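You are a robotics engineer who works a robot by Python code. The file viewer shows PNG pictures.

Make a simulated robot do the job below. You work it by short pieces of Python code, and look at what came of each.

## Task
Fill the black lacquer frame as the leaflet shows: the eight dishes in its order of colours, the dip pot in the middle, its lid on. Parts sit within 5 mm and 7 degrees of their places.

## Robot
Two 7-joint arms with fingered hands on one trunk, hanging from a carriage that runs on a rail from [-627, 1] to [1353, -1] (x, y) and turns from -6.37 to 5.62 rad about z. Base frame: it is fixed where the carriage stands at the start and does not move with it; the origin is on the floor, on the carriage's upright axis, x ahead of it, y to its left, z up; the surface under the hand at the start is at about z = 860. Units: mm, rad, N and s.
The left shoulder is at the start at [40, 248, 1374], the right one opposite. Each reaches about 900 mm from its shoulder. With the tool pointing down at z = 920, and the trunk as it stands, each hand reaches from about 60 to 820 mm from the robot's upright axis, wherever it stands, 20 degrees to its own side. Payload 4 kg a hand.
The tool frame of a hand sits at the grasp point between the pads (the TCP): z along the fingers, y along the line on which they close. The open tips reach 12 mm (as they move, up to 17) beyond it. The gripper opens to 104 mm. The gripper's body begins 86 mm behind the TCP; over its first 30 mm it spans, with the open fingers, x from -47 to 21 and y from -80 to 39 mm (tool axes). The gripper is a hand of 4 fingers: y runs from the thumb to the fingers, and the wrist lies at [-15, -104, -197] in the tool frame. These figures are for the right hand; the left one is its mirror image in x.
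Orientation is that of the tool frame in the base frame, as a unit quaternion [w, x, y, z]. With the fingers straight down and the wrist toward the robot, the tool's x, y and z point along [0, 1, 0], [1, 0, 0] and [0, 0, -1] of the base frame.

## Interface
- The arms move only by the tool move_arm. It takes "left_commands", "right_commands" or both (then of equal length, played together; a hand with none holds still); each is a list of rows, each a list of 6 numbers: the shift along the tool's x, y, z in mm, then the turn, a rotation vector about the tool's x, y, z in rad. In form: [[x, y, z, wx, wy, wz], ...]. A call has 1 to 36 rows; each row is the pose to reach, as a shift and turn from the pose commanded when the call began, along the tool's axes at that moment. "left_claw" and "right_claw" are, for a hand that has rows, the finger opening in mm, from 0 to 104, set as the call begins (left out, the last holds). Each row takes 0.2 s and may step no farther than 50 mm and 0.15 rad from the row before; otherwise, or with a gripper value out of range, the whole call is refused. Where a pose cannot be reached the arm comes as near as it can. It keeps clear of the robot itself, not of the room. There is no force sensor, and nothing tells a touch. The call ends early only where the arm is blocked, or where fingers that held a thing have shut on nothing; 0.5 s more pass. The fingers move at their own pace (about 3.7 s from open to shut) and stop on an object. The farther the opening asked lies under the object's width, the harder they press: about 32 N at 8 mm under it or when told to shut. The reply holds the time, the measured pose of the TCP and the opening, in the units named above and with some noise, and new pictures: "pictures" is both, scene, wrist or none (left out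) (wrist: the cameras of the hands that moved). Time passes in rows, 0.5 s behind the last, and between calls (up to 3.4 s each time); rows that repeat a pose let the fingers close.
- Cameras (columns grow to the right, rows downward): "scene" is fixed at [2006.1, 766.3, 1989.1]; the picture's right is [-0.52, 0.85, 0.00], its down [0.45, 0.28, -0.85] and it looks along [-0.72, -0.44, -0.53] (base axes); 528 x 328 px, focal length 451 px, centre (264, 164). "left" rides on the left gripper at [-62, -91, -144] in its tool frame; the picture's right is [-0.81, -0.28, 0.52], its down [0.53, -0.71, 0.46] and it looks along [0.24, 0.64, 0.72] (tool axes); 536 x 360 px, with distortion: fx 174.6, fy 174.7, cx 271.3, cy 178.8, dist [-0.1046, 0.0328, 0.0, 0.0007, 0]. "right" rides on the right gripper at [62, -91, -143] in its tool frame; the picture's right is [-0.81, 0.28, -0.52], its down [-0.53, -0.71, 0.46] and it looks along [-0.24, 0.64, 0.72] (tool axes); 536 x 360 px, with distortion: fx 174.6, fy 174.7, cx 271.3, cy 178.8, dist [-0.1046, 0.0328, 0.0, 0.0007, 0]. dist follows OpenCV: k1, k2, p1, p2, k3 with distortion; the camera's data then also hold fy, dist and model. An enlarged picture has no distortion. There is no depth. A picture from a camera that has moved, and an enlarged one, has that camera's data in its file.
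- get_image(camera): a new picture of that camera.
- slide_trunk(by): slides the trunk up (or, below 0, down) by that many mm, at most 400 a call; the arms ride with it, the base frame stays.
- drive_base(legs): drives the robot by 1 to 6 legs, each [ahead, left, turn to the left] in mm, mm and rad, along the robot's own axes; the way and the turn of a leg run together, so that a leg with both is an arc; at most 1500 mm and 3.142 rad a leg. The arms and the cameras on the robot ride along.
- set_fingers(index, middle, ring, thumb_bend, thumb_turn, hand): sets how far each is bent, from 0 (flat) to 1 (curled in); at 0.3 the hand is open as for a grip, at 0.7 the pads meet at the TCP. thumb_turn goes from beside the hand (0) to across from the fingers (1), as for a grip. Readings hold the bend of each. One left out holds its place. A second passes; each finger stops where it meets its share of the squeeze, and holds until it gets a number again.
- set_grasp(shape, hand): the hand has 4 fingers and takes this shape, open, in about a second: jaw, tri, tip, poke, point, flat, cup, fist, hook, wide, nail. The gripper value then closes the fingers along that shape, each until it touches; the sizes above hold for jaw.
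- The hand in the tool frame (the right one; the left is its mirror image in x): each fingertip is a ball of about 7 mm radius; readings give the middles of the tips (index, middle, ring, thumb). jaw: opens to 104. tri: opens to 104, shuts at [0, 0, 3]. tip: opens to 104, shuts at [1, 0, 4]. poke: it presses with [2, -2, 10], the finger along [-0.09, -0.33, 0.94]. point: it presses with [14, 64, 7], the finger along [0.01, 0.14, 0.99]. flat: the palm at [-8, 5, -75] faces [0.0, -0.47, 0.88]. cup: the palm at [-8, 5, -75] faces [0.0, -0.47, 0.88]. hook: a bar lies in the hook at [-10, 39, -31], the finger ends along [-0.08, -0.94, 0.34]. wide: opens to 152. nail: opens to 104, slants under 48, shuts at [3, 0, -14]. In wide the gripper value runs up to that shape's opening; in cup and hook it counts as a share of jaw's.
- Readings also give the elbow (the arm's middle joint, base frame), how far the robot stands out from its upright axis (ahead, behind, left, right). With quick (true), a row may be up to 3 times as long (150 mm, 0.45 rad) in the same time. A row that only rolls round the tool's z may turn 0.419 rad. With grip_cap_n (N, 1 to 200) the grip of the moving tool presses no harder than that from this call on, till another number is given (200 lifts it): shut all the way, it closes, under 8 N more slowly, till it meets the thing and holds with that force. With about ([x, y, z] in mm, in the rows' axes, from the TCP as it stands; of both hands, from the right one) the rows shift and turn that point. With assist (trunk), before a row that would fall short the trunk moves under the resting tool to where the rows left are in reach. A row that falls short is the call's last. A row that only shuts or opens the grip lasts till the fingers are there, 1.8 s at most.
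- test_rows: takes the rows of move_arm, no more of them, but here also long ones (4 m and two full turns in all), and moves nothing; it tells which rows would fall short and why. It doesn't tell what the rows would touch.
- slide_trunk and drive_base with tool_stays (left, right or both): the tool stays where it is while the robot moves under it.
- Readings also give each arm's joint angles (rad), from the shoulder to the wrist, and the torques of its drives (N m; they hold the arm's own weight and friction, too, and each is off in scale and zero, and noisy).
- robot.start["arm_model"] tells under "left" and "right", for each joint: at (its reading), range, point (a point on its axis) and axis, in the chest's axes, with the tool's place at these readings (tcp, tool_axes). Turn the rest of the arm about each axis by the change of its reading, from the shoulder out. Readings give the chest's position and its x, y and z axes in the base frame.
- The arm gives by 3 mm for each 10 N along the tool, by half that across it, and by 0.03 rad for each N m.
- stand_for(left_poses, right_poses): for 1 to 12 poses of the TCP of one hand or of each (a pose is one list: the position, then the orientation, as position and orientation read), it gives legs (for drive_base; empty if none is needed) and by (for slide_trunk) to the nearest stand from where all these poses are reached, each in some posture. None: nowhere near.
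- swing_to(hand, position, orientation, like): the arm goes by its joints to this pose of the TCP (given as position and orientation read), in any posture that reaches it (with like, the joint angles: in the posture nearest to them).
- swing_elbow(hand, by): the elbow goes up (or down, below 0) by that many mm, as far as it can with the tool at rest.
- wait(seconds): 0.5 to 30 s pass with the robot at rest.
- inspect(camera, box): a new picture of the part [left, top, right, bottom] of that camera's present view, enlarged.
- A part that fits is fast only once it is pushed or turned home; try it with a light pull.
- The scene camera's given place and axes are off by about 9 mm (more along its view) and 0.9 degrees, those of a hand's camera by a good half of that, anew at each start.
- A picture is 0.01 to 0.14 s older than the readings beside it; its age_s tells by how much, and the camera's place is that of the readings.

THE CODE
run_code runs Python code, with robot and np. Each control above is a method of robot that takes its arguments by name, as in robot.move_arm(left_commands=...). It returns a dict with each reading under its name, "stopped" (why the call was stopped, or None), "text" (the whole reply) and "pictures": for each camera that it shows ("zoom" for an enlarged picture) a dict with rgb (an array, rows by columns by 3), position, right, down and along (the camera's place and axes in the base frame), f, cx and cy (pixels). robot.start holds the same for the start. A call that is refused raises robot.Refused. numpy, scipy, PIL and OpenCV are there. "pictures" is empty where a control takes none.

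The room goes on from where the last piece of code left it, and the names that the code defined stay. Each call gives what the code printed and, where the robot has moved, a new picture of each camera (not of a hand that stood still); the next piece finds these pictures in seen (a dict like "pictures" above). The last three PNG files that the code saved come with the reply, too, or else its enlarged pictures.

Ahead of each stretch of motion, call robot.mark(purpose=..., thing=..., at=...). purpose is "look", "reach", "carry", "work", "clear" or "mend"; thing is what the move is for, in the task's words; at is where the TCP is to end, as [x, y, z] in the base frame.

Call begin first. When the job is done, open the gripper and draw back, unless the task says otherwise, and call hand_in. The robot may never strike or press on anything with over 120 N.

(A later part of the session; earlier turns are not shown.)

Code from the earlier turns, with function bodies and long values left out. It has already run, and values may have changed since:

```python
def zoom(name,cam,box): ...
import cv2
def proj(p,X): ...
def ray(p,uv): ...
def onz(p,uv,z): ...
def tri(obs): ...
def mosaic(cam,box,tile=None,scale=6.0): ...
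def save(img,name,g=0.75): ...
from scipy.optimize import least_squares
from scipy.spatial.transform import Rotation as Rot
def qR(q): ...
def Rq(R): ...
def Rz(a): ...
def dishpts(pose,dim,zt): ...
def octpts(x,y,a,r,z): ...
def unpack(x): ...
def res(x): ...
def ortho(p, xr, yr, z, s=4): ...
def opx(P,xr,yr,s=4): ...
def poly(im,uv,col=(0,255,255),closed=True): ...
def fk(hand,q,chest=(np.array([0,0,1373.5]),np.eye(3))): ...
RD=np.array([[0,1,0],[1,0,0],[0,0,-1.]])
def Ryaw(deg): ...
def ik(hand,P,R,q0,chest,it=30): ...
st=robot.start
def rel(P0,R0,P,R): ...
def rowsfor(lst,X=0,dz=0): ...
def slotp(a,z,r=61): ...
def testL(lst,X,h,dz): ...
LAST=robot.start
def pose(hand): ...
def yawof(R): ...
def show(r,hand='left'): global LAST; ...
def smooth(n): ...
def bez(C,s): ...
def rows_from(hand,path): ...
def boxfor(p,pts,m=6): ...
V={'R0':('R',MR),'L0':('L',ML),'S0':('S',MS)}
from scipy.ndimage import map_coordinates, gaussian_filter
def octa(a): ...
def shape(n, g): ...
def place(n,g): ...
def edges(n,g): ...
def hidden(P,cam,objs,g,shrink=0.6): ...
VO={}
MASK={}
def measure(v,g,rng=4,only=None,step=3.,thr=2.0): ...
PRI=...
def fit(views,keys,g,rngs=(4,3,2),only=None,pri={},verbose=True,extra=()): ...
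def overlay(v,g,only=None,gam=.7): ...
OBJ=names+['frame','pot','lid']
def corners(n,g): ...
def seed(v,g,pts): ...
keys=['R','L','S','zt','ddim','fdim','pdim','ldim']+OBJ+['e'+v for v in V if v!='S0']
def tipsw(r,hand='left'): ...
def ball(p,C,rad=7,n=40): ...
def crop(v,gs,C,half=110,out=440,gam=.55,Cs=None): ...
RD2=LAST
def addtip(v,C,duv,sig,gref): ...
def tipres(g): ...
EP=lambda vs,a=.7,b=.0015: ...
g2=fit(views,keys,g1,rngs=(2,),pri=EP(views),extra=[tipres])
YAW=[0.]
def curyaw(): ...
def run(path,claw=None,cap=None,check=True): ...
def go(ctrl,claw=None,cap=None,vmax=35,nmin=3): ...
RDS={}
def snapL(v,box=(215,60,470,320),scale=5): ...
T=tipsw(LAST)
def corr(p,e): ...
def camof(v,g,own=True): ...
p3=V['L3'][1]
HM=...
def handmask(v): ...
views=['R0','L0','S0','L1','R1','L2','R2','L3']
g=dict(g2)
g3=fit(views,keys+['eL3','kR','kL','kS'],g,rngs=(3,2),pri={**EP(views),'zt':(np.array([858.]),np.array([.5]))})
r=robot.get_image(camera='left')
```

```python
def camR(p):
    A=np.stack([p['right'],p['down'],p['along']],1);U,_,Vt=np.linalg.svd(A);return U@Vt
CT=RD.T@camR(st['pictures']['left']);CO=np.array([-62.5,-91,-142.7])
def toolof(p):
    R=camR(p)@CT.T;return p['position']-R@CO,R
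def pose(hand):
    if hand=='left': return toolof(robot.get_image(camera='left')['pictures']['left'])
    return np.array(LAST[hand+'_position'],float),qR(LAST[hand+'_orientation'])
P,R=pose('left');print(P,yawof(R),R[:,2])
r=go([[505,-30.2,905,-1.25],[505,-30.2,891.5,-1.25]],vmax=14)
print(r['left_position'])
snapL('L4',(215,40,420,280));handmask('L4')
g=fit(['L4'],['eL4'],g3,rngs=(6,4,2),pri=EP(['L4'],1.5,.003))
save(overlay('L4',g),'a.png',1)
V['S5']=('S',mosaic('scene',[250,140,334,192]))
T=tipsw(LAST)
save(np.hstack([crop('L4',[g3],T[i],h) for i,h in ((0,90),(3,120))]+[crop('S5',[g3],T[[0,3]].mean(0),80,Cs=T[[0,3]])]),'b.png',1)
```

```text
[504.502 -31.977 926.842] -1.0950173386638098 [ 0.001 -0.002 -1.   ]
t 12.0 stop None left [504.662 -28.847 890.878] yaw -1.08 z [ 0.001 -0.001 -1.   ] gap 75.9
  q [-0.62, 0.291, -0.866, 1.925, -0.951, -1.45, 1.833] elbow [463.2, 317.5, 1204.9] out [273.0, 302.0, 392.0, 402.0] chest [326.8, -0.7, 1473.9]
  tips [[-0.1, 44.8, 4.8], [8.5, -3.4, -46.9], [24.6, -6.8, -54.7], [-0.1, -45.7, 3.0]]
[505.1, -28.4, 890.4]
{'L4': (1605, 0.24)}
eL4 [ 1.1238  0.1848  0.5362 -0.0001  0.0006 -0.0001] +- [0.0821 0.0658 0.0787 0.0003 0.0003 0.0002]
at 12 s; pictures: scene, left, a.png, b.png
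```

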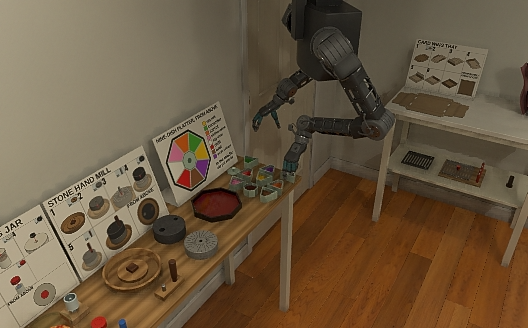

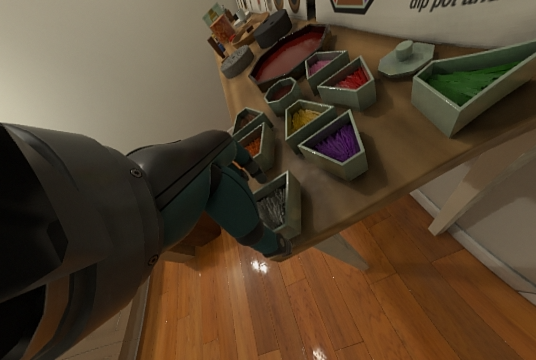

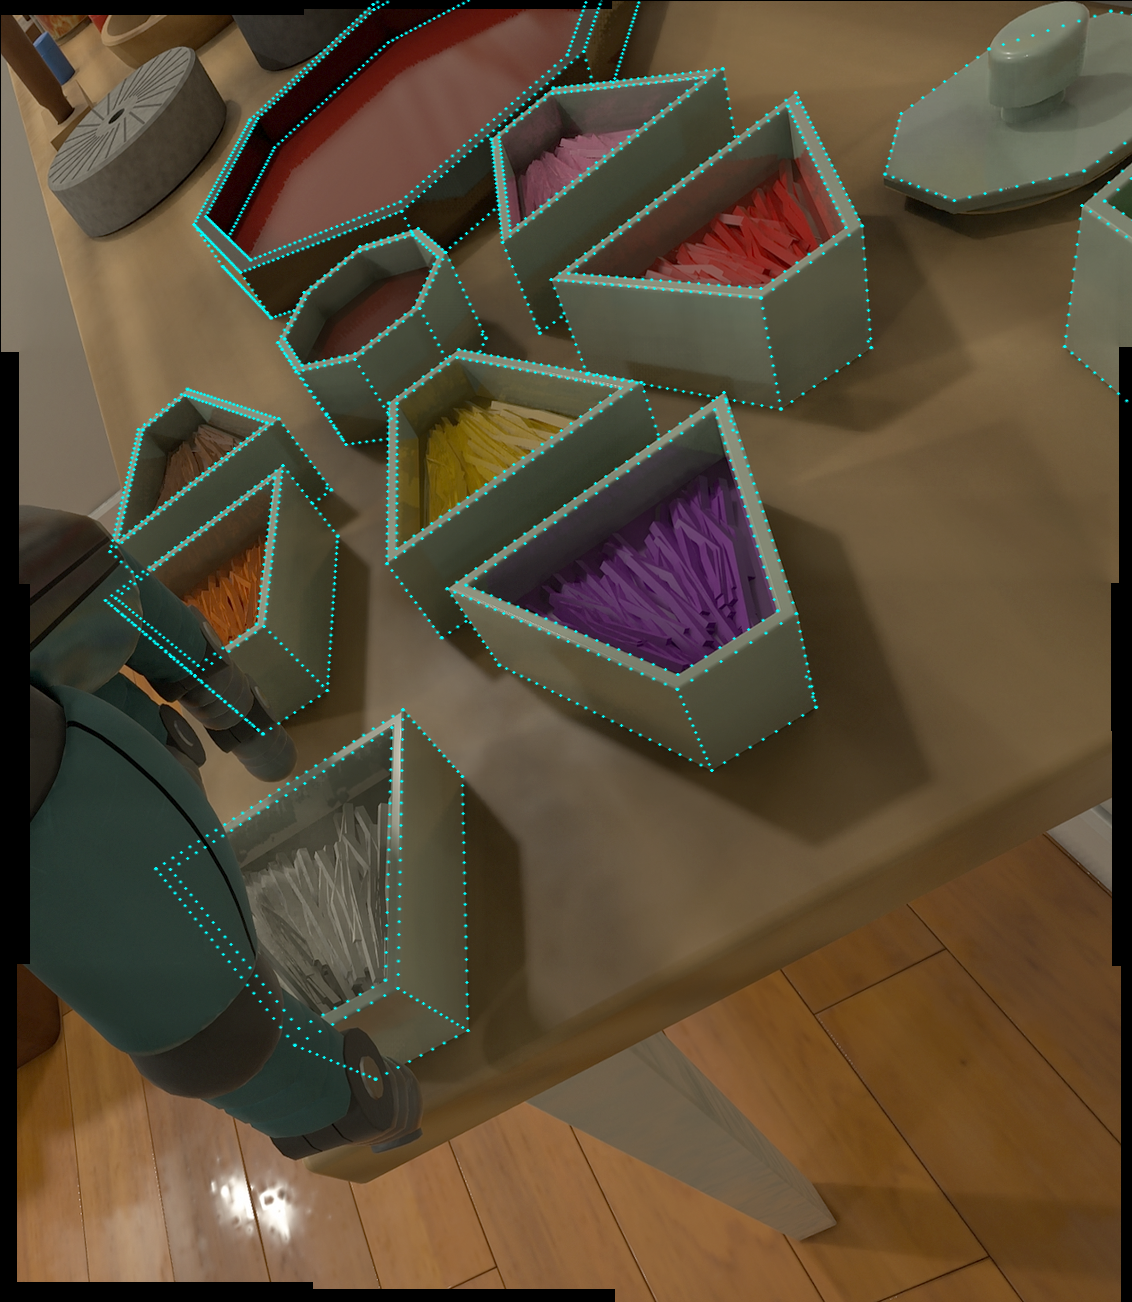

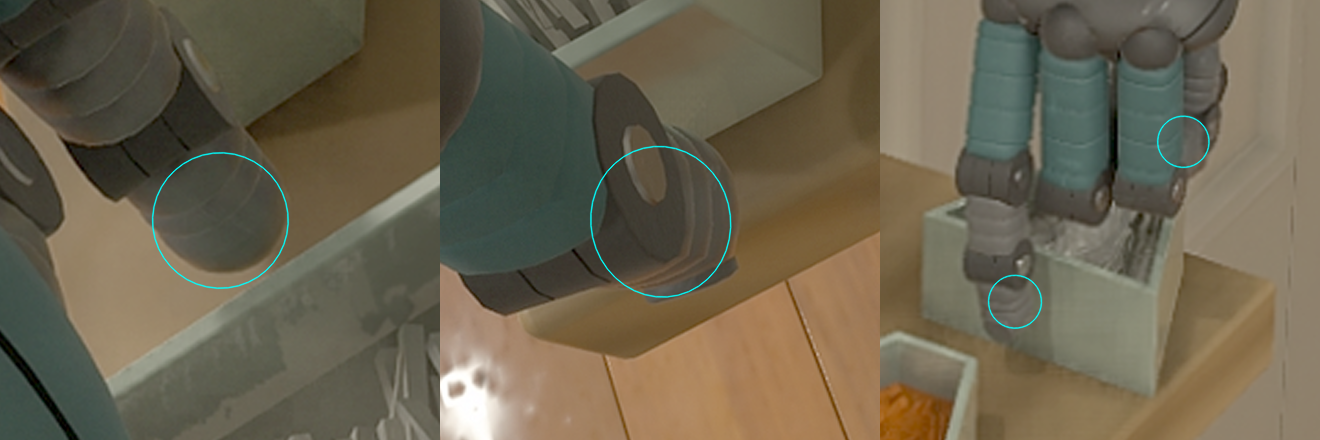

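```python
def vis(v,g):
    p=corr(V[v][1],g.get('e'+v,np.zeros(6)));return toolof(p)
for v in ('L2','L3','L4'):
    P,R=vis(v,g);print(v,P,yawof(R),R[:,2])
a,b=camof('L4',g3),camof('S5',g3)
X,e=tri([(camof('L4',g),proj(a,T[0])[0]+np.array([2,-12])/2.444),(b,proj(b,T[0])[0]+np.array([-12,15])/2.75)])
P,R=vis('L4',g);print(X,e,R.T@(X-P))
T3=tipsw(RDS['L3']);a,b=camof('L3',g2),camof('S4',g2)
X,e=tri([(camof('L3',g),proj(a,T3[0])[0]+np.array([13,9])/2.444),(camof('S4',g),proj(b,T3[0])[0]+np.array([1,17])/2.75)])
P,R=vis('L3',g);print(X,e,R.T@(X-P))
VO['S5']=list(OBJ)
save(cv2.resize(V['S5'][1]['rgb'],None,fx=3,fy=3,interpolation=cv2.INTER_CUBIC),'a.png')
```

```text
L2 [ 516.498  -60.853 1040.292] -0.07772491510550278 [-0.    -0.005 -1.   ]
L3 [504.779 -31.129 926.519] -1.0573578990589345 [ 0.001 -0.002 -1.   ]
L4 [504.51  -29.613 889.758] -1.0901858636578308 [ 0.001 -0.001 -1.   ]
[553.304 -30.37  882.329] [array([ 1.1, -1.7]), array([0.7, 0.1])] [ 0.181 48.792  7.479]
[552.939 -31.404 919.33 ] [array([ 0.1, -0.1]), array([0.1, 0. ])] [ 0.628 48.151  7.225]
at 12 s; pictures: a.png
```

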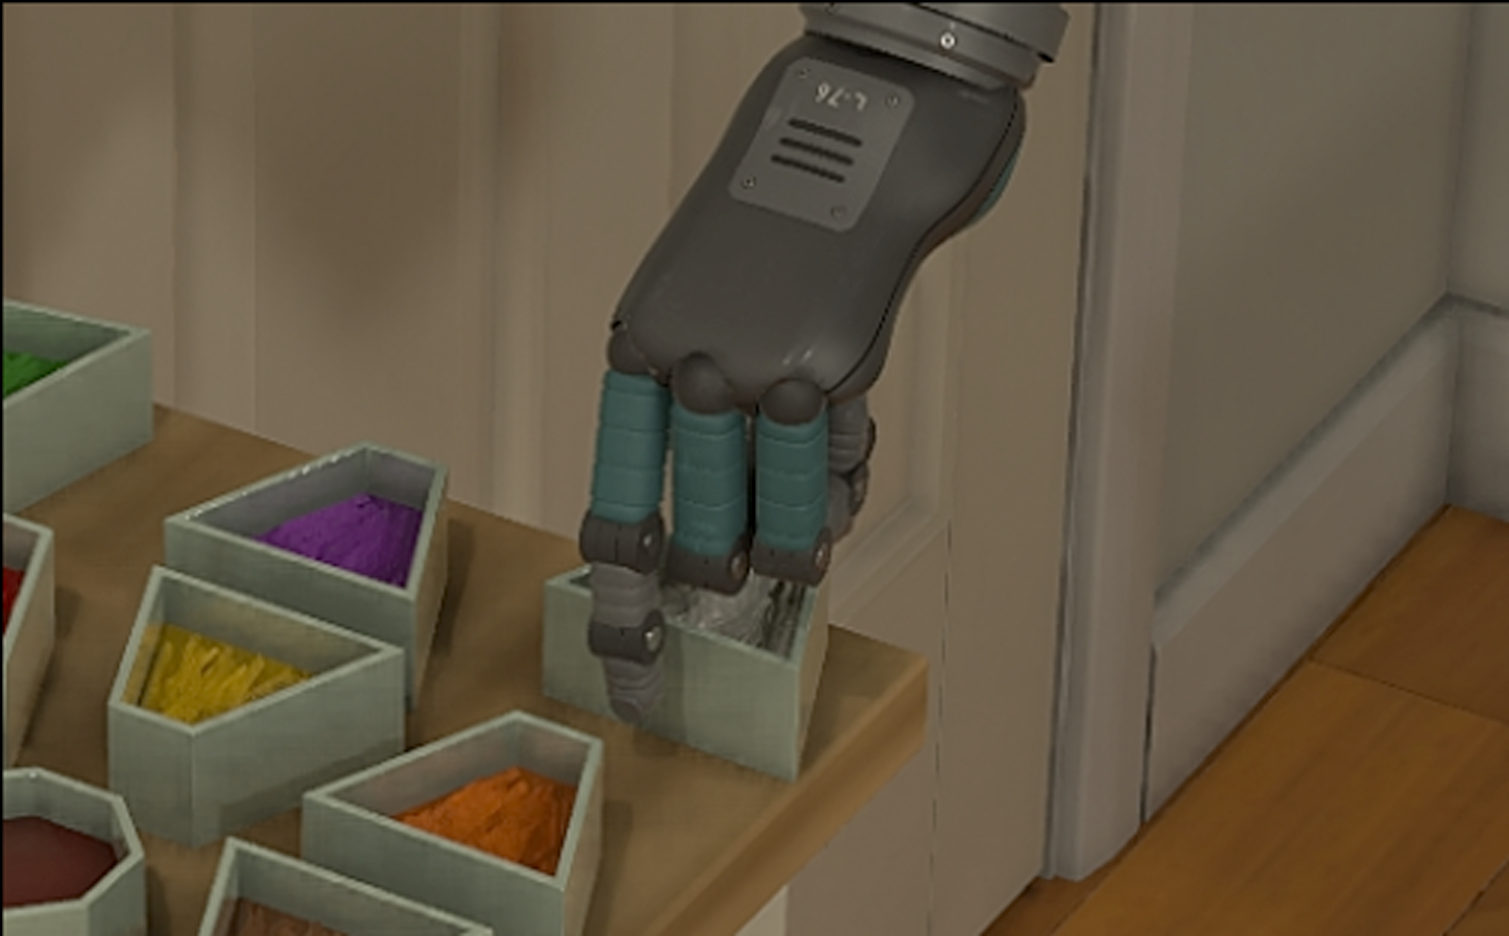

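```python
CUR=[None]
def pose(hand):
    if hand=='left':
        if CUR[0] is not None: return CUR[0]
        return toolof(robot.get_image(camera='left')['pictures']['left'])
    return np.array(LAST[hand+'_position'],float),qR(LAST[hand+'_orientation'])
def run(path,claw=None,cap=None,check=True):
    global LAST
    rows=rows_from('left',path)
    if check:
        t=robot.test_rows(left_commands=rows)['text']
        if 'fall short' in t: raise RuntimeError(t)
    kw={}
    if claw is not None: kw['left_claw']=claw
    if cap is not None: kw['grip_cap_n']=cap
    r=robot.move_arm(left_commands=rows,**kw);YAW[0]=path[-1][3];LAST=r
    CUR[0]=(np.array(path[-1][:3],float),Ryaw(path[-1][3]))
    print('t',r['clock'],'aim',np.round(path[-1],1),'read',r['left_position'],'%.1f'%yawof(qR(r['left_orientation'])),'gap',r['left_finger_gap'],'tips',r['left_fingertips'][0],r['left_fingertips'][3],'q',np.round(r['left_joint angles'],2))
    if r['stopped']:
        CUR[0]=None;raise RuntimeError(r['text'])
    return r
CUR[0]=vis('L4',g)
r=run([[502,-30.7,891.6,-1.25]]*5,claw=48,cap=14)
snapL('L5',(215,40,420,280));handmask('L5')
save(V['L5'][1]['rgb'],'a.png')
V['S6']=('S',mosaic('scene',[250,140,334,192]))
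save(cv2.resize(V['S6'][1]['rgb'],None,fx=2,fy=2,interpolation=cv2.INTER_CUBIC),'b.png')
```

```text
t 13.5 aim [502.  -30.7 891.6  -1.2] read [503.0, -29.8, 891.2] -1.6 gap 51.5 tips [-1.2, 32.4, 4.0] [0.3, -34.7, 3.5] q [-0.62  0.29 -0.87  1.93 -0.95 -1.46  1.82]
at 13 s; pictures: scene, left, a.png, b.png
```

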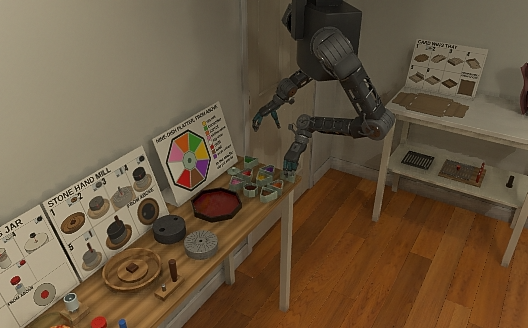

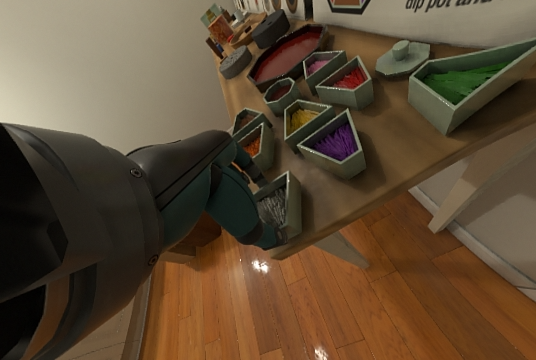

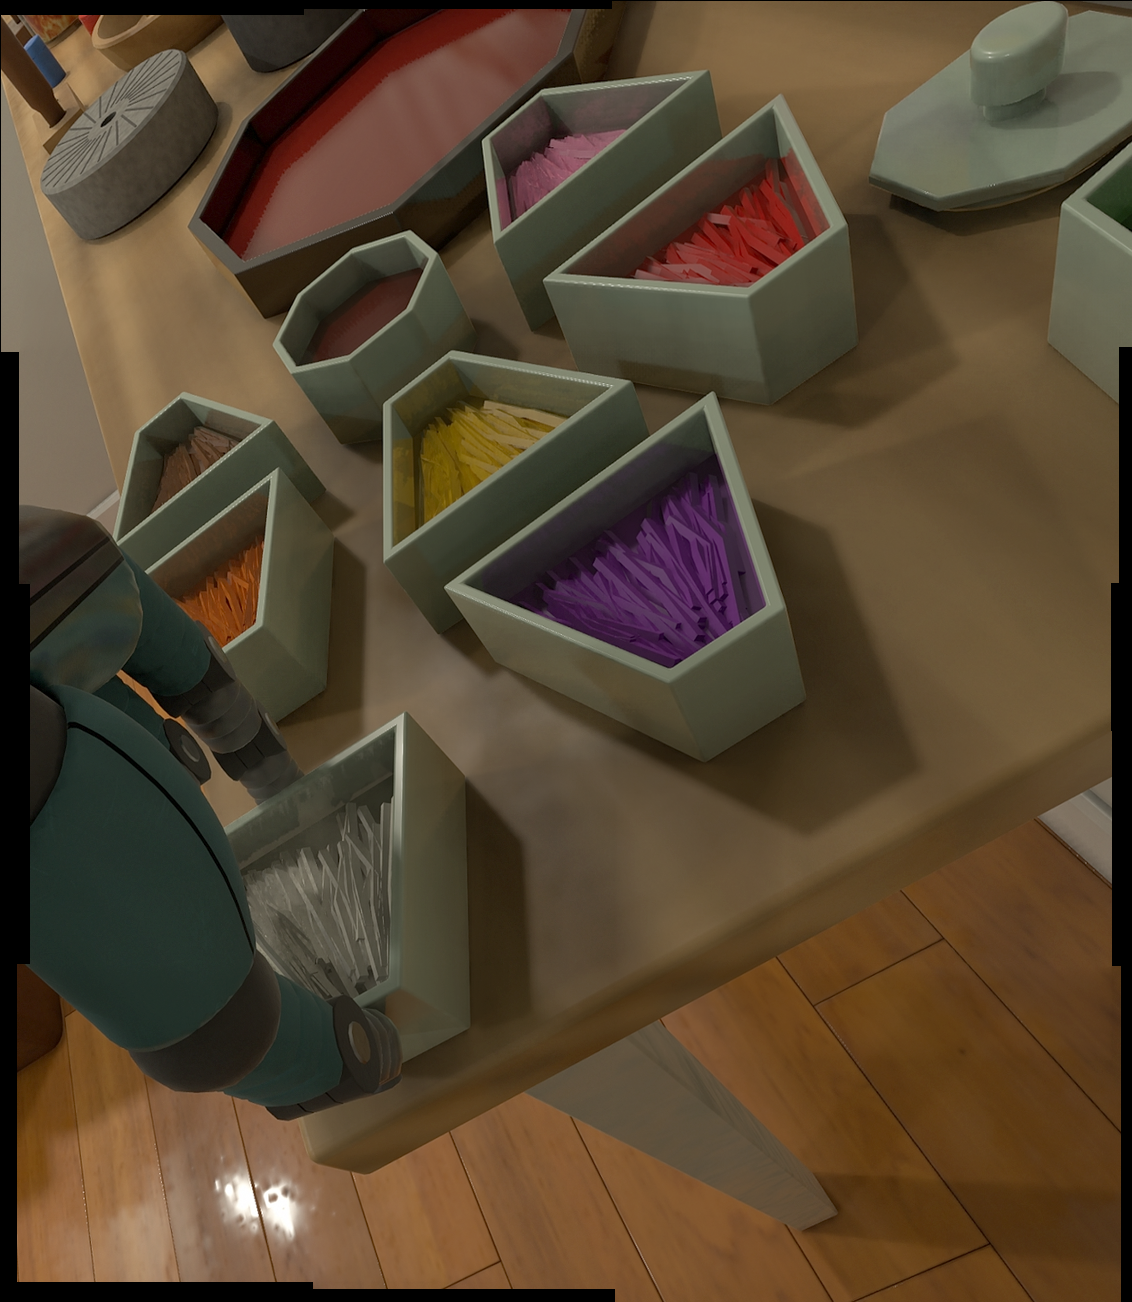

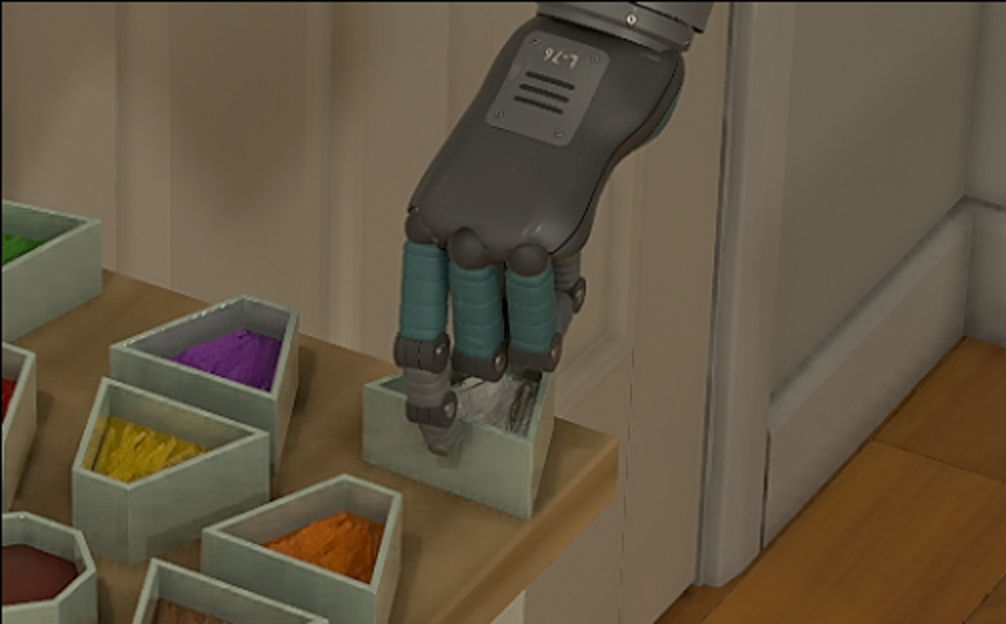

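```python
def plan_path(way,rad=25,v=42,acc=14,w=8.2,vend=None):
    W=np.array([[*pose('left')[0],curyaw()]]+[list(c) for c in way],float)
    sc=np.array([1,1,1,1.5]);Q=W*sc;pts=[Q[0]]
    rads=list(rad) if np.ndim(rad) else [rad]*len(Q)
    for i in range(1,len(Q)-1):
        a,b=Q[i-1]-Q[i],Q[i+1]-Q[i];la,lb=np.linalg.norm(a),np.linalg.norm(b)
        ra=min(rads[i-1],la*(1 if i==1 else .5));rb=min(rads[i-1],lb*(1 if i==len(Q)-2 else .5))
        pts+=list(bez([Q[i]+a/la*ra,Q[i],Q[i]+b/lb*rb],np.linspace(0,1,20)))
    pts=np.array(pts+[Q[-1]]);s=np.r_[0,np.cumsum(np.linalg.norm(np.diff(pts,axis=0),axis=1))]
    S=np.linspace(0,s[-1],max(20,int(s[-1]*1)));X=np.stack([np.interp(S,s,pts[:,k]) for k in range(4)],1);ds=S[1]
    Tn=np.gradient(X,ds,axis=0);kap=gaussian_filter(np.linalg.norm(np.gradient(Tn,ds,axis=0),axis=1),3)
    vm=np.minimum.reduce([v/np.maximum(1e-6,np.linalg.norm(Tn[:,:3],axis=1)),w*sc[3]/np.maximum(1e-6,np.abs(Tn[:,3])),np.sqrt(1.5*acc/np.maximum(kap,1e-6))])
    vm[0]=vm[-1]=0
    for i in range(1,len(S)): vm[i]=min(vm[i],np.sqrt(vm[i-1]**2+2*acc*ds))
    for i in range(len(S)-2,-1,-1): vm[i]=min(vm[i],np.sqrt(vm[i+1]**2+2*(vend or acc*.6)*ds))
    t=np.r_[0,np.cumsum(2*ds/(vm[1:]+vm[:-1]))];n=int(np.ceil(t[-1]))
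    return np.stack([np.interp(np.arange(1,n+1)*t[-1]/n,t,X[:,k]) for k in range(4)],1)/sc
def move(way,claw=None,cap=None,**kw): return run(plan_path(way,**kw),claw,cap)
GW=dict(g)
SLOT={'white':0,'red':1,'brown':2,'purple':3,'yellow':4,'green':5,'orange':6,'pink':7}
def slot(n,off,g=None):
    g=g or GW;f=g['frame'];a=f[2]+SLOT[n]*np.pi/4;r_=g['ddim'][0]+g['ddim'][1]/2+off
    return np.array([f[0]+r_*np.cos(a),f[1]+r_*np.sin(a),a])
gg=fit(['L5'],['eL5','white'],GW,rngs=(6,4,2),pri=EP(['L5'],1.5,.003))
P,R=vis('L5',gg);print(P,yawof(R));t_,R_=place('white',gg);HELD=(R.T@(t_-P),R.T@R_);print(HELD[0])
robot.mark(purpose='carry',thing='egg white dish',at=[905,-180,900])
s=slot('white',1.0);ya=np.degrees(s[2]);tg=np.r_[s[:2],0]-Ryaw(ya)@HELD[0]
r=move([[*CUR[0][0][:2],952,-1.25],[tg[0],tg[1],945,ya],[tg[0],tg[1],923,ya]],rad=[22,22])
snapL('L6',(200,110,420,345));handmask('L6')
save(V['L6'][1]['rgb'],'a.png')
```

```text
{'L5': (1632, 0.25)}
eL5 [ 0.9937  1.0431 -0.436   0.0017  0.0018  0.0004] +- [0.0929 0.0692 0.0767 0.0003 0.0003 0.0002]
white [503.7057 -30.4527  -0.0397] +- [0.0779 0.0863 0.0027]
[502.224 -29.748 891.808] -1.5949395356524414
[-0.857  1.643 34.081]
t 14.7 aim [ 904.8 -179.9  923.     4.1] read [527.6, -40.1, 952.8] -1.1 gap 40.4 tips [-0.1, 29.9, 3.8] [0.2, -30.6, 2.5] q [-0.63  0.32 -0.85  2.14 -0.92 -1.56  1.68]
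Traceback (most recent call last):
  File "code24", line 28, in <module>
    r=move([[*CUR[0][0][:2],952,-1.25],[tg[0],tg[1],945,ya],[tg[0],tg[1],923,ya]],rad=[22,22])
  File "code24", line 18, in move
    def move(way,claw=None,cap=None,**kw): return run(plan_path(way,**kw),claw,cap)
                                                  ~~~^^^^^^^^^^^^^^^^^^^^^^^^^^^^^^
  File "code23", line 20, in run
    CUR[0]=None;raise RuntimeError(r['text'])
                ^^^^^^^^^^^^^^^^^^^^^^^^^^^^^
RuntimeError: clock: 14.7
left_position: [527.6, -40.1, 952.8]
left_orientation: [-0.003, 0.714, 0.7, 0.0]
left_finger_gap: 40.4
left_shape: tip
left_bend: [0.51, 0.93, 0.95, 0.55, 1.0]
left_fingertips: [[-0.1, 29.9, 3.8], [8.6, -4.2, -47.8], [25.1, -7.1, -55.0], [0.2, -30.6, 2.5]]
left_joint angles: [-0.63, 0.318, -0.852, 2.136, -0.92, -1.56, 1.676]
left_joint torques: [-2.61, -1.14, -1.83, 6.36, -0.56, -0.11, 0.08]
left_elbow: [467.7, 323.0, 1209.1]
right_position: [295.3, -279.4, 950.8]
right_orientation: [0.0, 0.924, 0.383, 0.0]
right_finger_gap: 103.5
right_shape: jaw
right_bend: [0.3, 0.3, 0.3, 0.3, 0.97]
right_fingertips: [[5.8, 57.8, 2.8], [-11.6, 58.7, 3.5], [-27.7, 59.6, -0.1], [-0.2, -58.9, 2.4]]
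right_joint angles: [-1.114, 0.293, -0.154, 2.32, -0.37, -0.597, 0.571]
right_joint torques: [-6.13, 0.67, 0.34, 7.88, -0.1, 0.48, 0.01]
right_elbow: [-74.1, -81.2, 1308.9]
left joints allow a turn about the tool's z of: [6.283, -0.873]
trunk travel left (down, up): [-676.0, 87.0]
robot x, y, heading: [327.4, -0.3, -0.788]
stands out: [273.0, 302.0, 401.0, 402.0]
chest position: [327.0, -0.7, 1473.8]
chest axes: [[0.7079, -0.7063, 0.0002], [0.7063, 0.7079, 0.0001], [-0.0002, 0.0, 1.0]]
stopped in row 5 (left hand): the held thing left the tool; the commanded pose is now the measured one
at 15 s; pictures: scene, left
```

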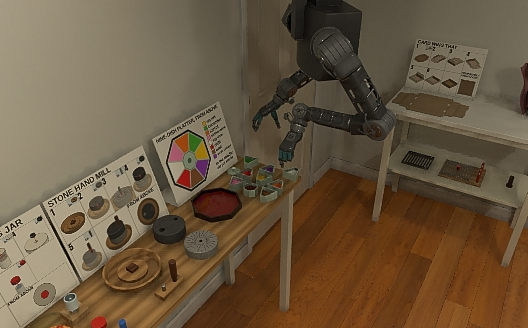

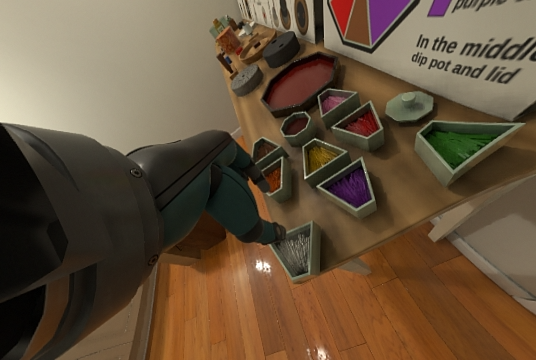

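```python
snapL('L6',(200,50,420,310));handmask('L6')
save(overlay('L6',GW),'a.png',1)
V['S7']=('S',mosaic('scene',[250,135,334,187]));VO['S7']=list(OBJ)
save(cv2.resize(overlay('S7',GW,['white']),None,fx=3,fy=3,interpolation=cv2.INTER_CUBIC),'b.png',1)
print(RDS['L5']['left_bend'],RDS['L5']['left_joint torques'])
```

```text
[0.5, 0.98, 1.0, 0.5, 1.0] [-3.15, -2.32, -2.14, 6.2, -0.62, -0.15, 0.17]
at 15 s; pictures: a.png, b.png
```

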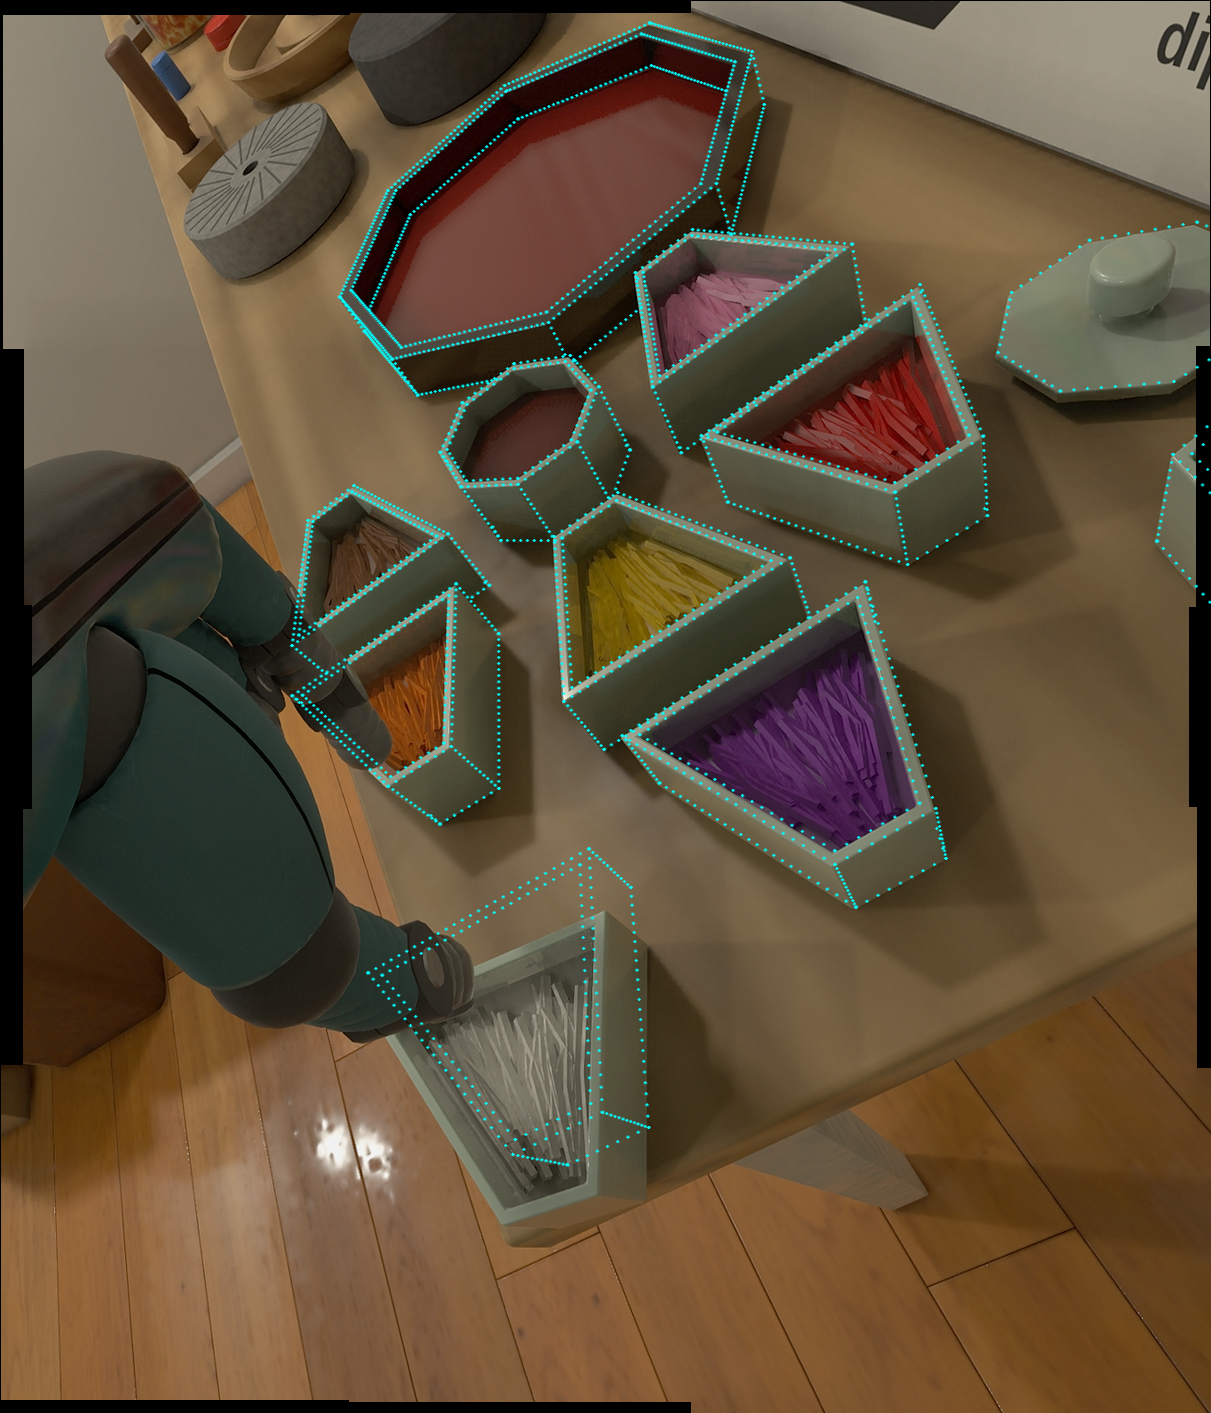

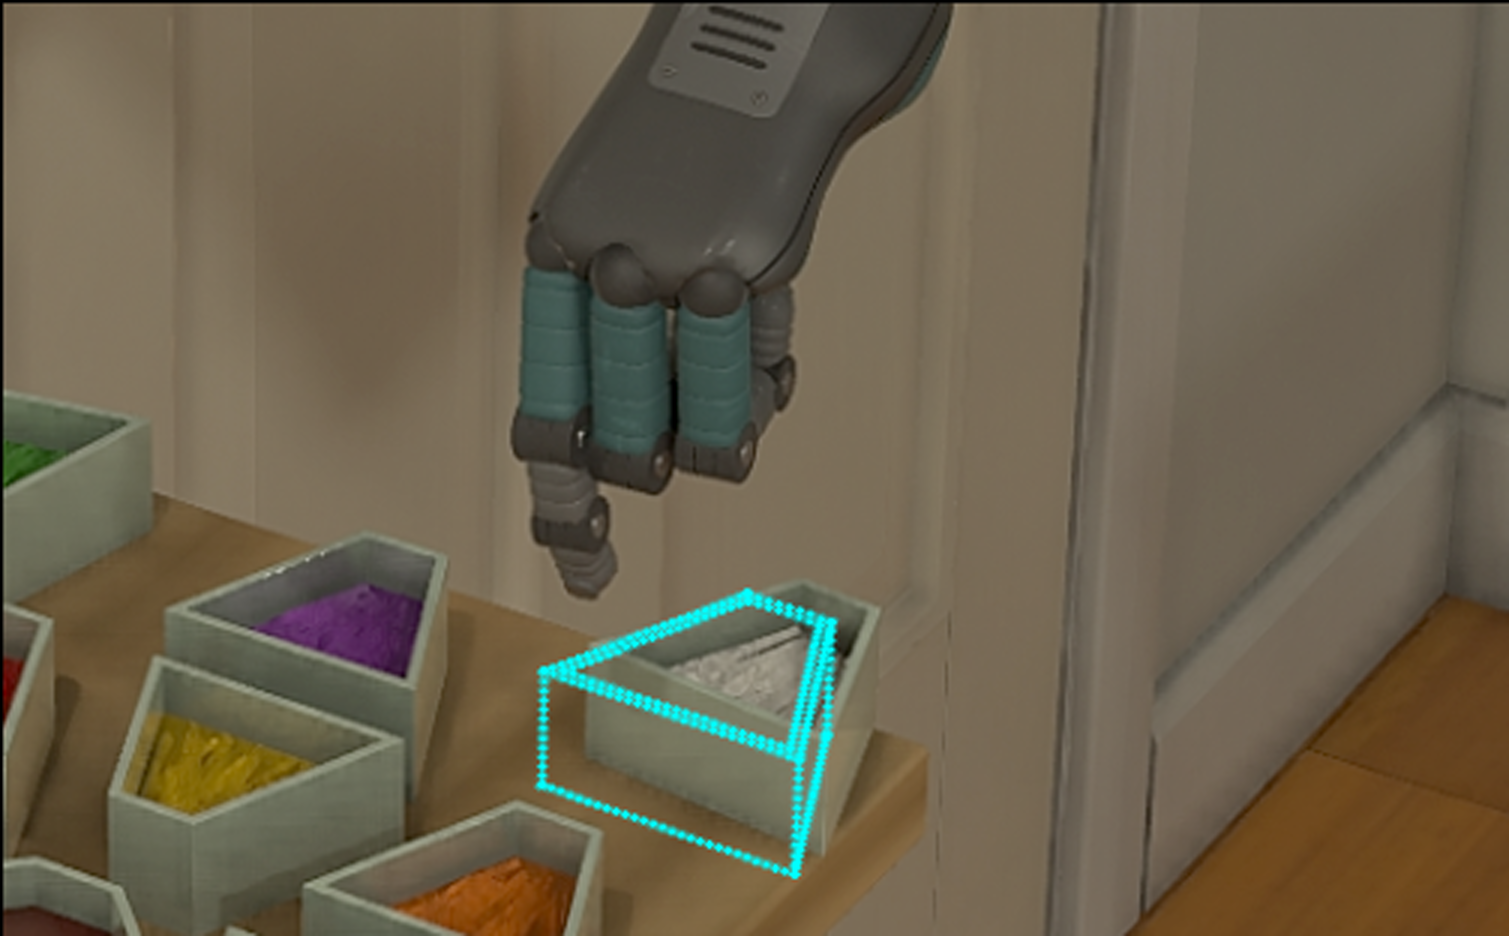

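```python
def crop2(v,g,C,half,out=600,objs=(),balls=(),gam=.55,rad=7):
    p=camof(v,g);u=proj(p,C)[0];s=out/2/half
    M=np.array([[s,0,out/2-s*u[0]],[0,s,out/2-s*u[1]]])
    im=cv2.warpAffine((255*(V[v][1]['rgb']/255.)**gam).astype(np.uint8),M,(out,out),flags=cv2.INTER_CUBIC)
    for n in objs:
        for e in edges(n,g)[0]:
            P=np.linspace(e[0],e[1],max(3,int(np.linalg.norm(e[1]-e[0])/2)))
            P=P[~hidden(P,p['position'],objs,g)]
            if len(P):
                for q in proj(p,P)*s+M[:,2]:
                    if np.abs(q).max()<5000: cv2.circle(im,tuple(np.round(q*16).astype(int).tolist()),16,(0,255,255),-1,cv2.LINE_AA,4)
    for c in balls: poly(im,ball(p,c,rad)*s+M[:,2],(255,255,0))
    CM[v,tuple(np.round(C))]=M
    return im,M
CM={}
T5=tipsw(RDS['L5']);T4=tipsw(RDS['L4'])
ims=[crop2('L5',gg,T5[0],100,objs=['white'],balls=[T5[0]]),crop2('L5',gg,T5[3],100,objs=['white'],balls=[T5[3]]),crop2('S6',gg,T5[[0,3]].mean(0),65,objs=['white'],balls=T5[[0,3]]),
     crop2('L4',GW,T4[0],100,objs=['white'],balls=[T4[0]]),crop2('L4',GW,T4[3],100,objs=['white'],balls=[T4[3]]),crop2('S5',GW,T5[[0,3]].mean(0),65,objs=['white'],balls=T4[[0,3]])]
save(np.vstack([np.hstack([i[0] for i in ims[:3]]),np.hstack([i[0] for i in ims[3:]])]),'a.png',1)
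```

```text
at 15 s; pictures: a.png
```

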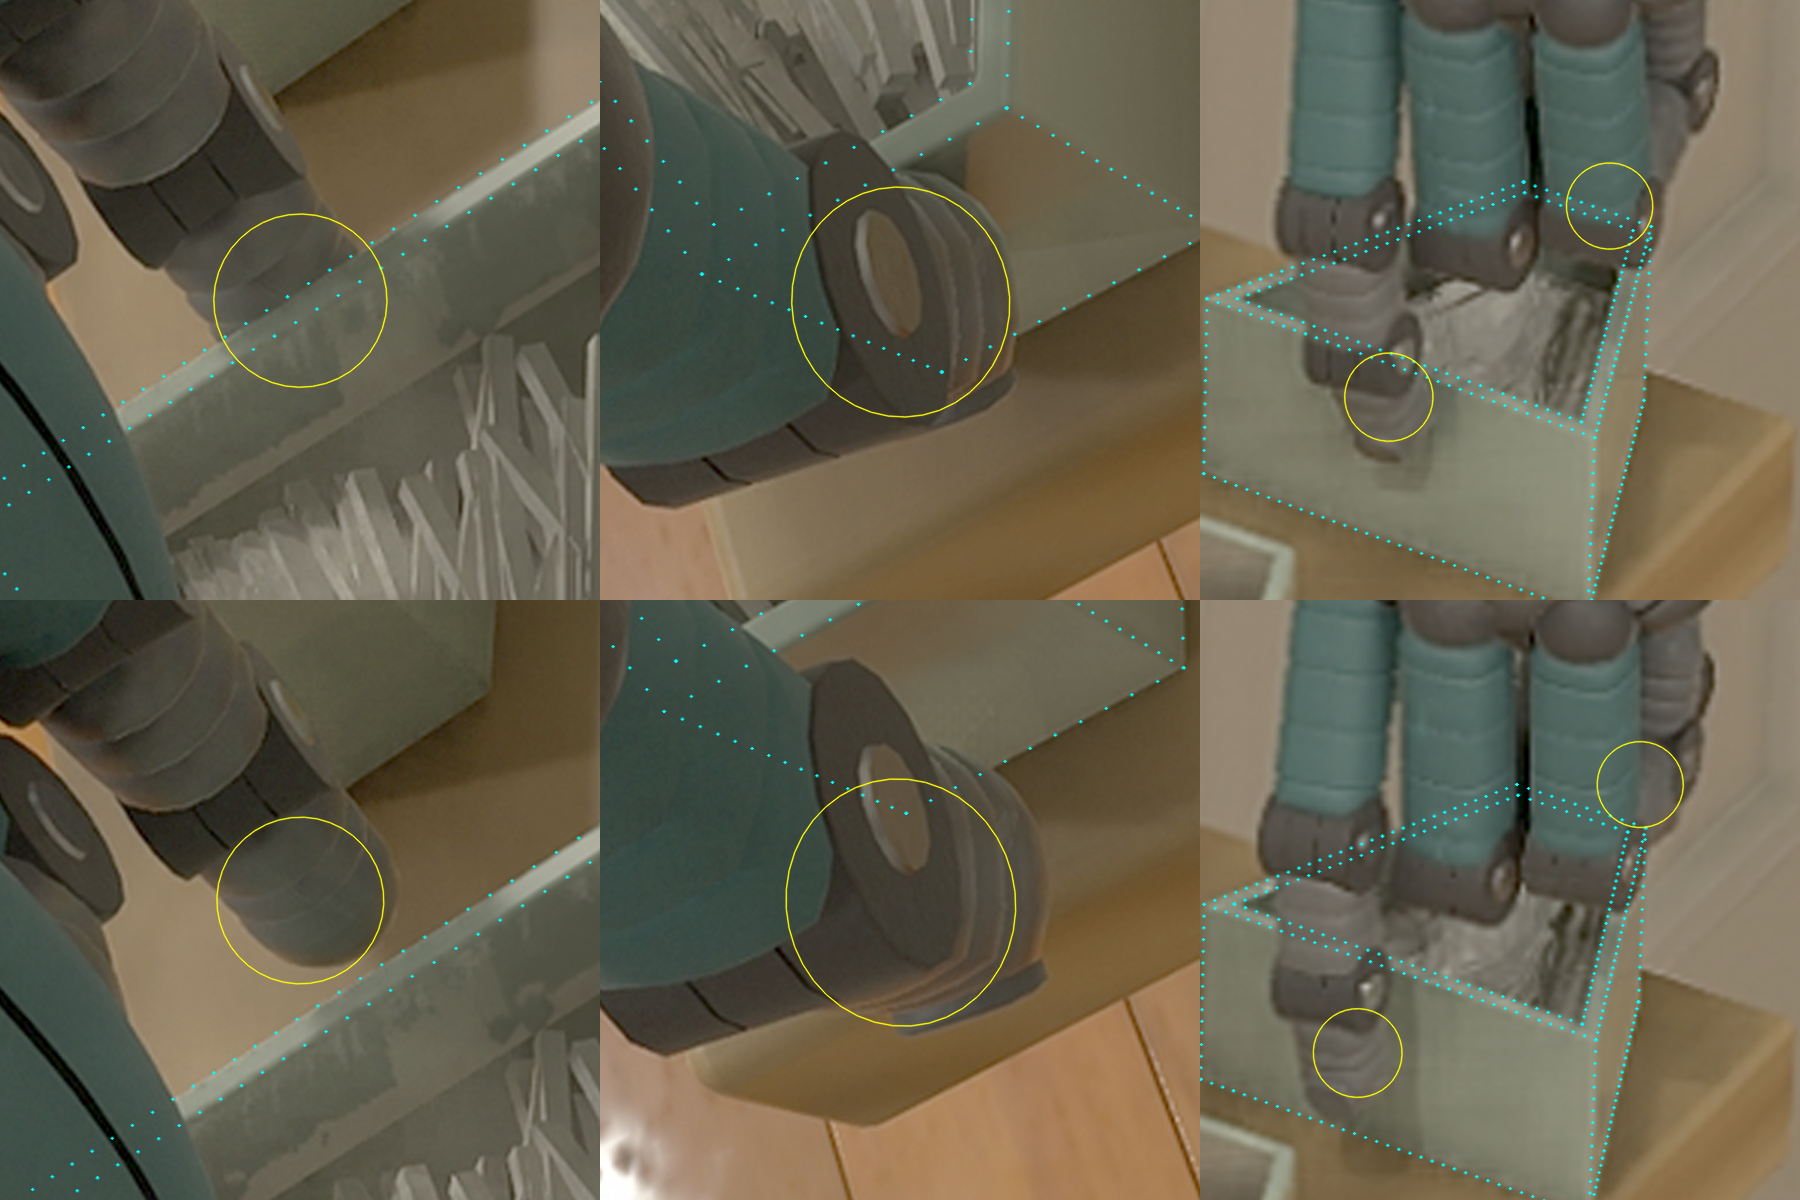

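```python
g=dict(GW);g['white']=np.array([490,-28,-0.13])
def seedobj(n,g,obs):
    def f(x):
        g[n]=x;return np.concatenate([proj(camof(v,g),corners(n,g)[i])[0]-uv for v,i,uv in obs])
    so=least_squares(f,g[n],x_scale='jac');g[n]=so.x;print(n,so.x,np.abs(so.fun).max())
g=fit(['L6'],['eL6'],g,rngs=(6,4,2),pri=EP(['L6'],1.5,.003),only=[o for o in OBJ if o!='white'])
seedobj('white',g,[('L6',1,(605,910)),('L6',2,(597,1193)),('L6',3,(504,1226))])
g=fit(['L6','S7'],['eL6','white'],g,rngs=(4,3,2),pri=EP(['L6'],1.5,.003))
GW=g;CUR[0]=vis('L6',g);print(CUR[0][0],yawof(CUR[0][1]),CUR[0][1][:,2])
print('table end',onz(camof('L6',g),[(1100,960),(700,1165),(400,900)],857.7))
robot.mark(purpose='mend',thing='egg white dish (slipped; grip anew)',at=[490,-28,887])
r=show(robot.set_grasp(shape='tri',hand='left'));print(r['left_bend'])
```

```text
{'L6': (1737, 0.25)}
eL6 [ 0.3611 -0.1591  0.1261  0.0015  0.0008 -0.0004] +- [0.1192 0.084  0.087  0.0003 0.0004 0.0002]
white [491.63  -25.486  -0.105] 1.3495266795304133
{'L6': (1889, 0.25), 'S7': (475, 0.25)}
eL6 [ 0.3736 -0.1437  0.1413  0.0016  0.0007 -0.0004] +- [0.1154 0.0812 0.0808 0.0003 0.0004 0.0002]
white [491.7797 -25.2825  -0.1108] +- [0.0602 0.0726 0.0024]
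[526.719 -39.727 952.576] -1.0521085992800683 [-0.005  0.004 -1.   ]
table end [[ 466.113 -150.204  857.7  ]
 [ 463.475  -50.359  857.7  ]
 [ 569.064    1.947  857.7  ]]
t 15.8 stop None left [526.719 -39.727 952.576] yaw -1.05 z [-0.005  0.004 -1.   ] gap 95.6
  q [-0.63, 0.318, -0.852, 2.136, -0.922, -1.56, 1.677] elbow [467.7, 323.0, 1209.1] out [273.0, 302.0, 401.0, 402.0] chest [326.9, -0.7, 1473.8]
  tips [[-9.7, 57.7, 2.9], [9.1, 53.2, 5.0], [25.1, -7.1, -55.0], [0.1, -59.4, 1.8]]
[0.31, 0.34, 0.95, 0.33, 0.97]
at 16 s; pictures: scene, left
```

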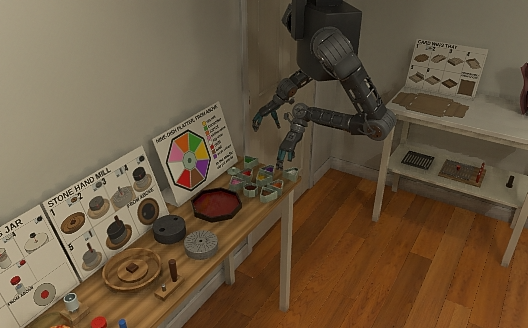

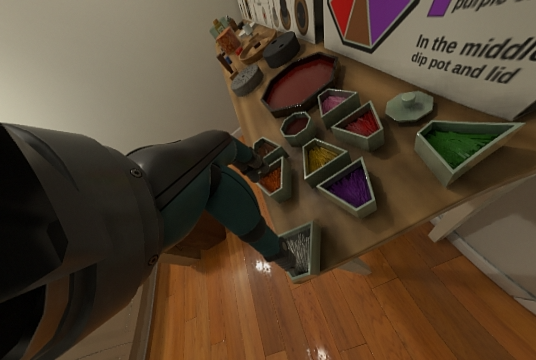

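```python
def grippose(n,z=886.5,flip=False,near=None,dy=2.0):
    v=GW[n];y=np.degrees(v[2])+(180 if flip else 0);ref=YAW[0] if near is None else near
    y+=360*np.round((ref-y)/360)
    return [v[0]-dy*np.cos(np.radians(y)),v[1]-dy*np.sin(np.radians(y)),z,y]
NV=[7]
def look(box=(215,40,420,280),only=None,scene=None,setcur=True,rngs=(8,5,3,2)):
    global GW
    NV[0]+=1;v='L%d'%NV[0];snapL(v,box);handmask(v)
    GW=fit([v],['e'+v],GW,rngs=rngs,pri=EP([v],1.5,.003),only=only,verbose=False)
    P,R=vis(v,GW);print(v,'visual TCP',P,'yaw %.2f'%yawof(R),R[:,2],'e',GW['e'+v],'q',quality(v,GW,only))
    if setcur: CUR[0]=(P,R)
    s=None
    if scene is not None:
        s='S%d'%NV[0];V[s]=('S',mosaic('scene',list(scene)));VO[s]=list(OBJ)
    return v,s
def quality(v,g,only=None):
    p=camof(v,g);d=[]
    for n,j,k,s,uv,nr in measure(v,g,3,only):
        e=edges(n,g)[0][j];d+=list(np.abs((proj(p,e[0]+s[:,None]*(e[1]-e[0]))-uv)@nr))
    return len(d),round(float(np.median(d)),2) if d else None
def sbox(P,w=84,h=52):
    u=proj(st['pictures']['scene'],P)[0];return [int(u[0]-w/2),int(u[1]-h/2),int(u[0]+w/2),int(u[1]+h/2)]
gp=grippose('white');print(gp)
r=move([[gp[0],gp[1],925,gp[3]],gp],claw=70,v=18,acc=8)
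v,s=look(scene=sbox(gp[:3]))
def fingerpics(v,s,objs,g=None):
    g=g or GW;P,R=vis(v,g);T=P+np.array(RDS[v]['left_fingertips'])@R.T
    ims=[crop2(v,g,T[:2].mean(0),110,objs=objs,balls=T[:2]),crop2(v,g,T[3],100,objs=objs,balls=[T[3]]),crop2(s,g,P,80,objs=objs,balls=T[[0,1,3]])]
    return np.hstack([i[0] for i in ims])
save(fingerpics(v,s,['white']),'a.png',1)
```

```text
[np.float64(489.7919762107974), np.float64(-25.06147307930348), 886.5, np.float64(-6.34601743693751)]
t 17.8 aim [489.8 -25.1 886.5  -6.3] read [490.2, -23.9, 886.3] -6.2 gap 69.0 tips [-8.6, 41.6, 4.2] [0.3, -42.9, 3.0] q [-0.63  0.32 -0.9   1.91 -0.98 -1.41  1.82]
L8 visual TCP [489.578 -24.653 885.978] yaw -6.20 [ 0.003 -0.001 -1.   ] e [ 0.517  0.112  1.312  0.    -0.    -0.001] q (1686, 0.25)
at 18 s; pictures: scene, left, a.png
```

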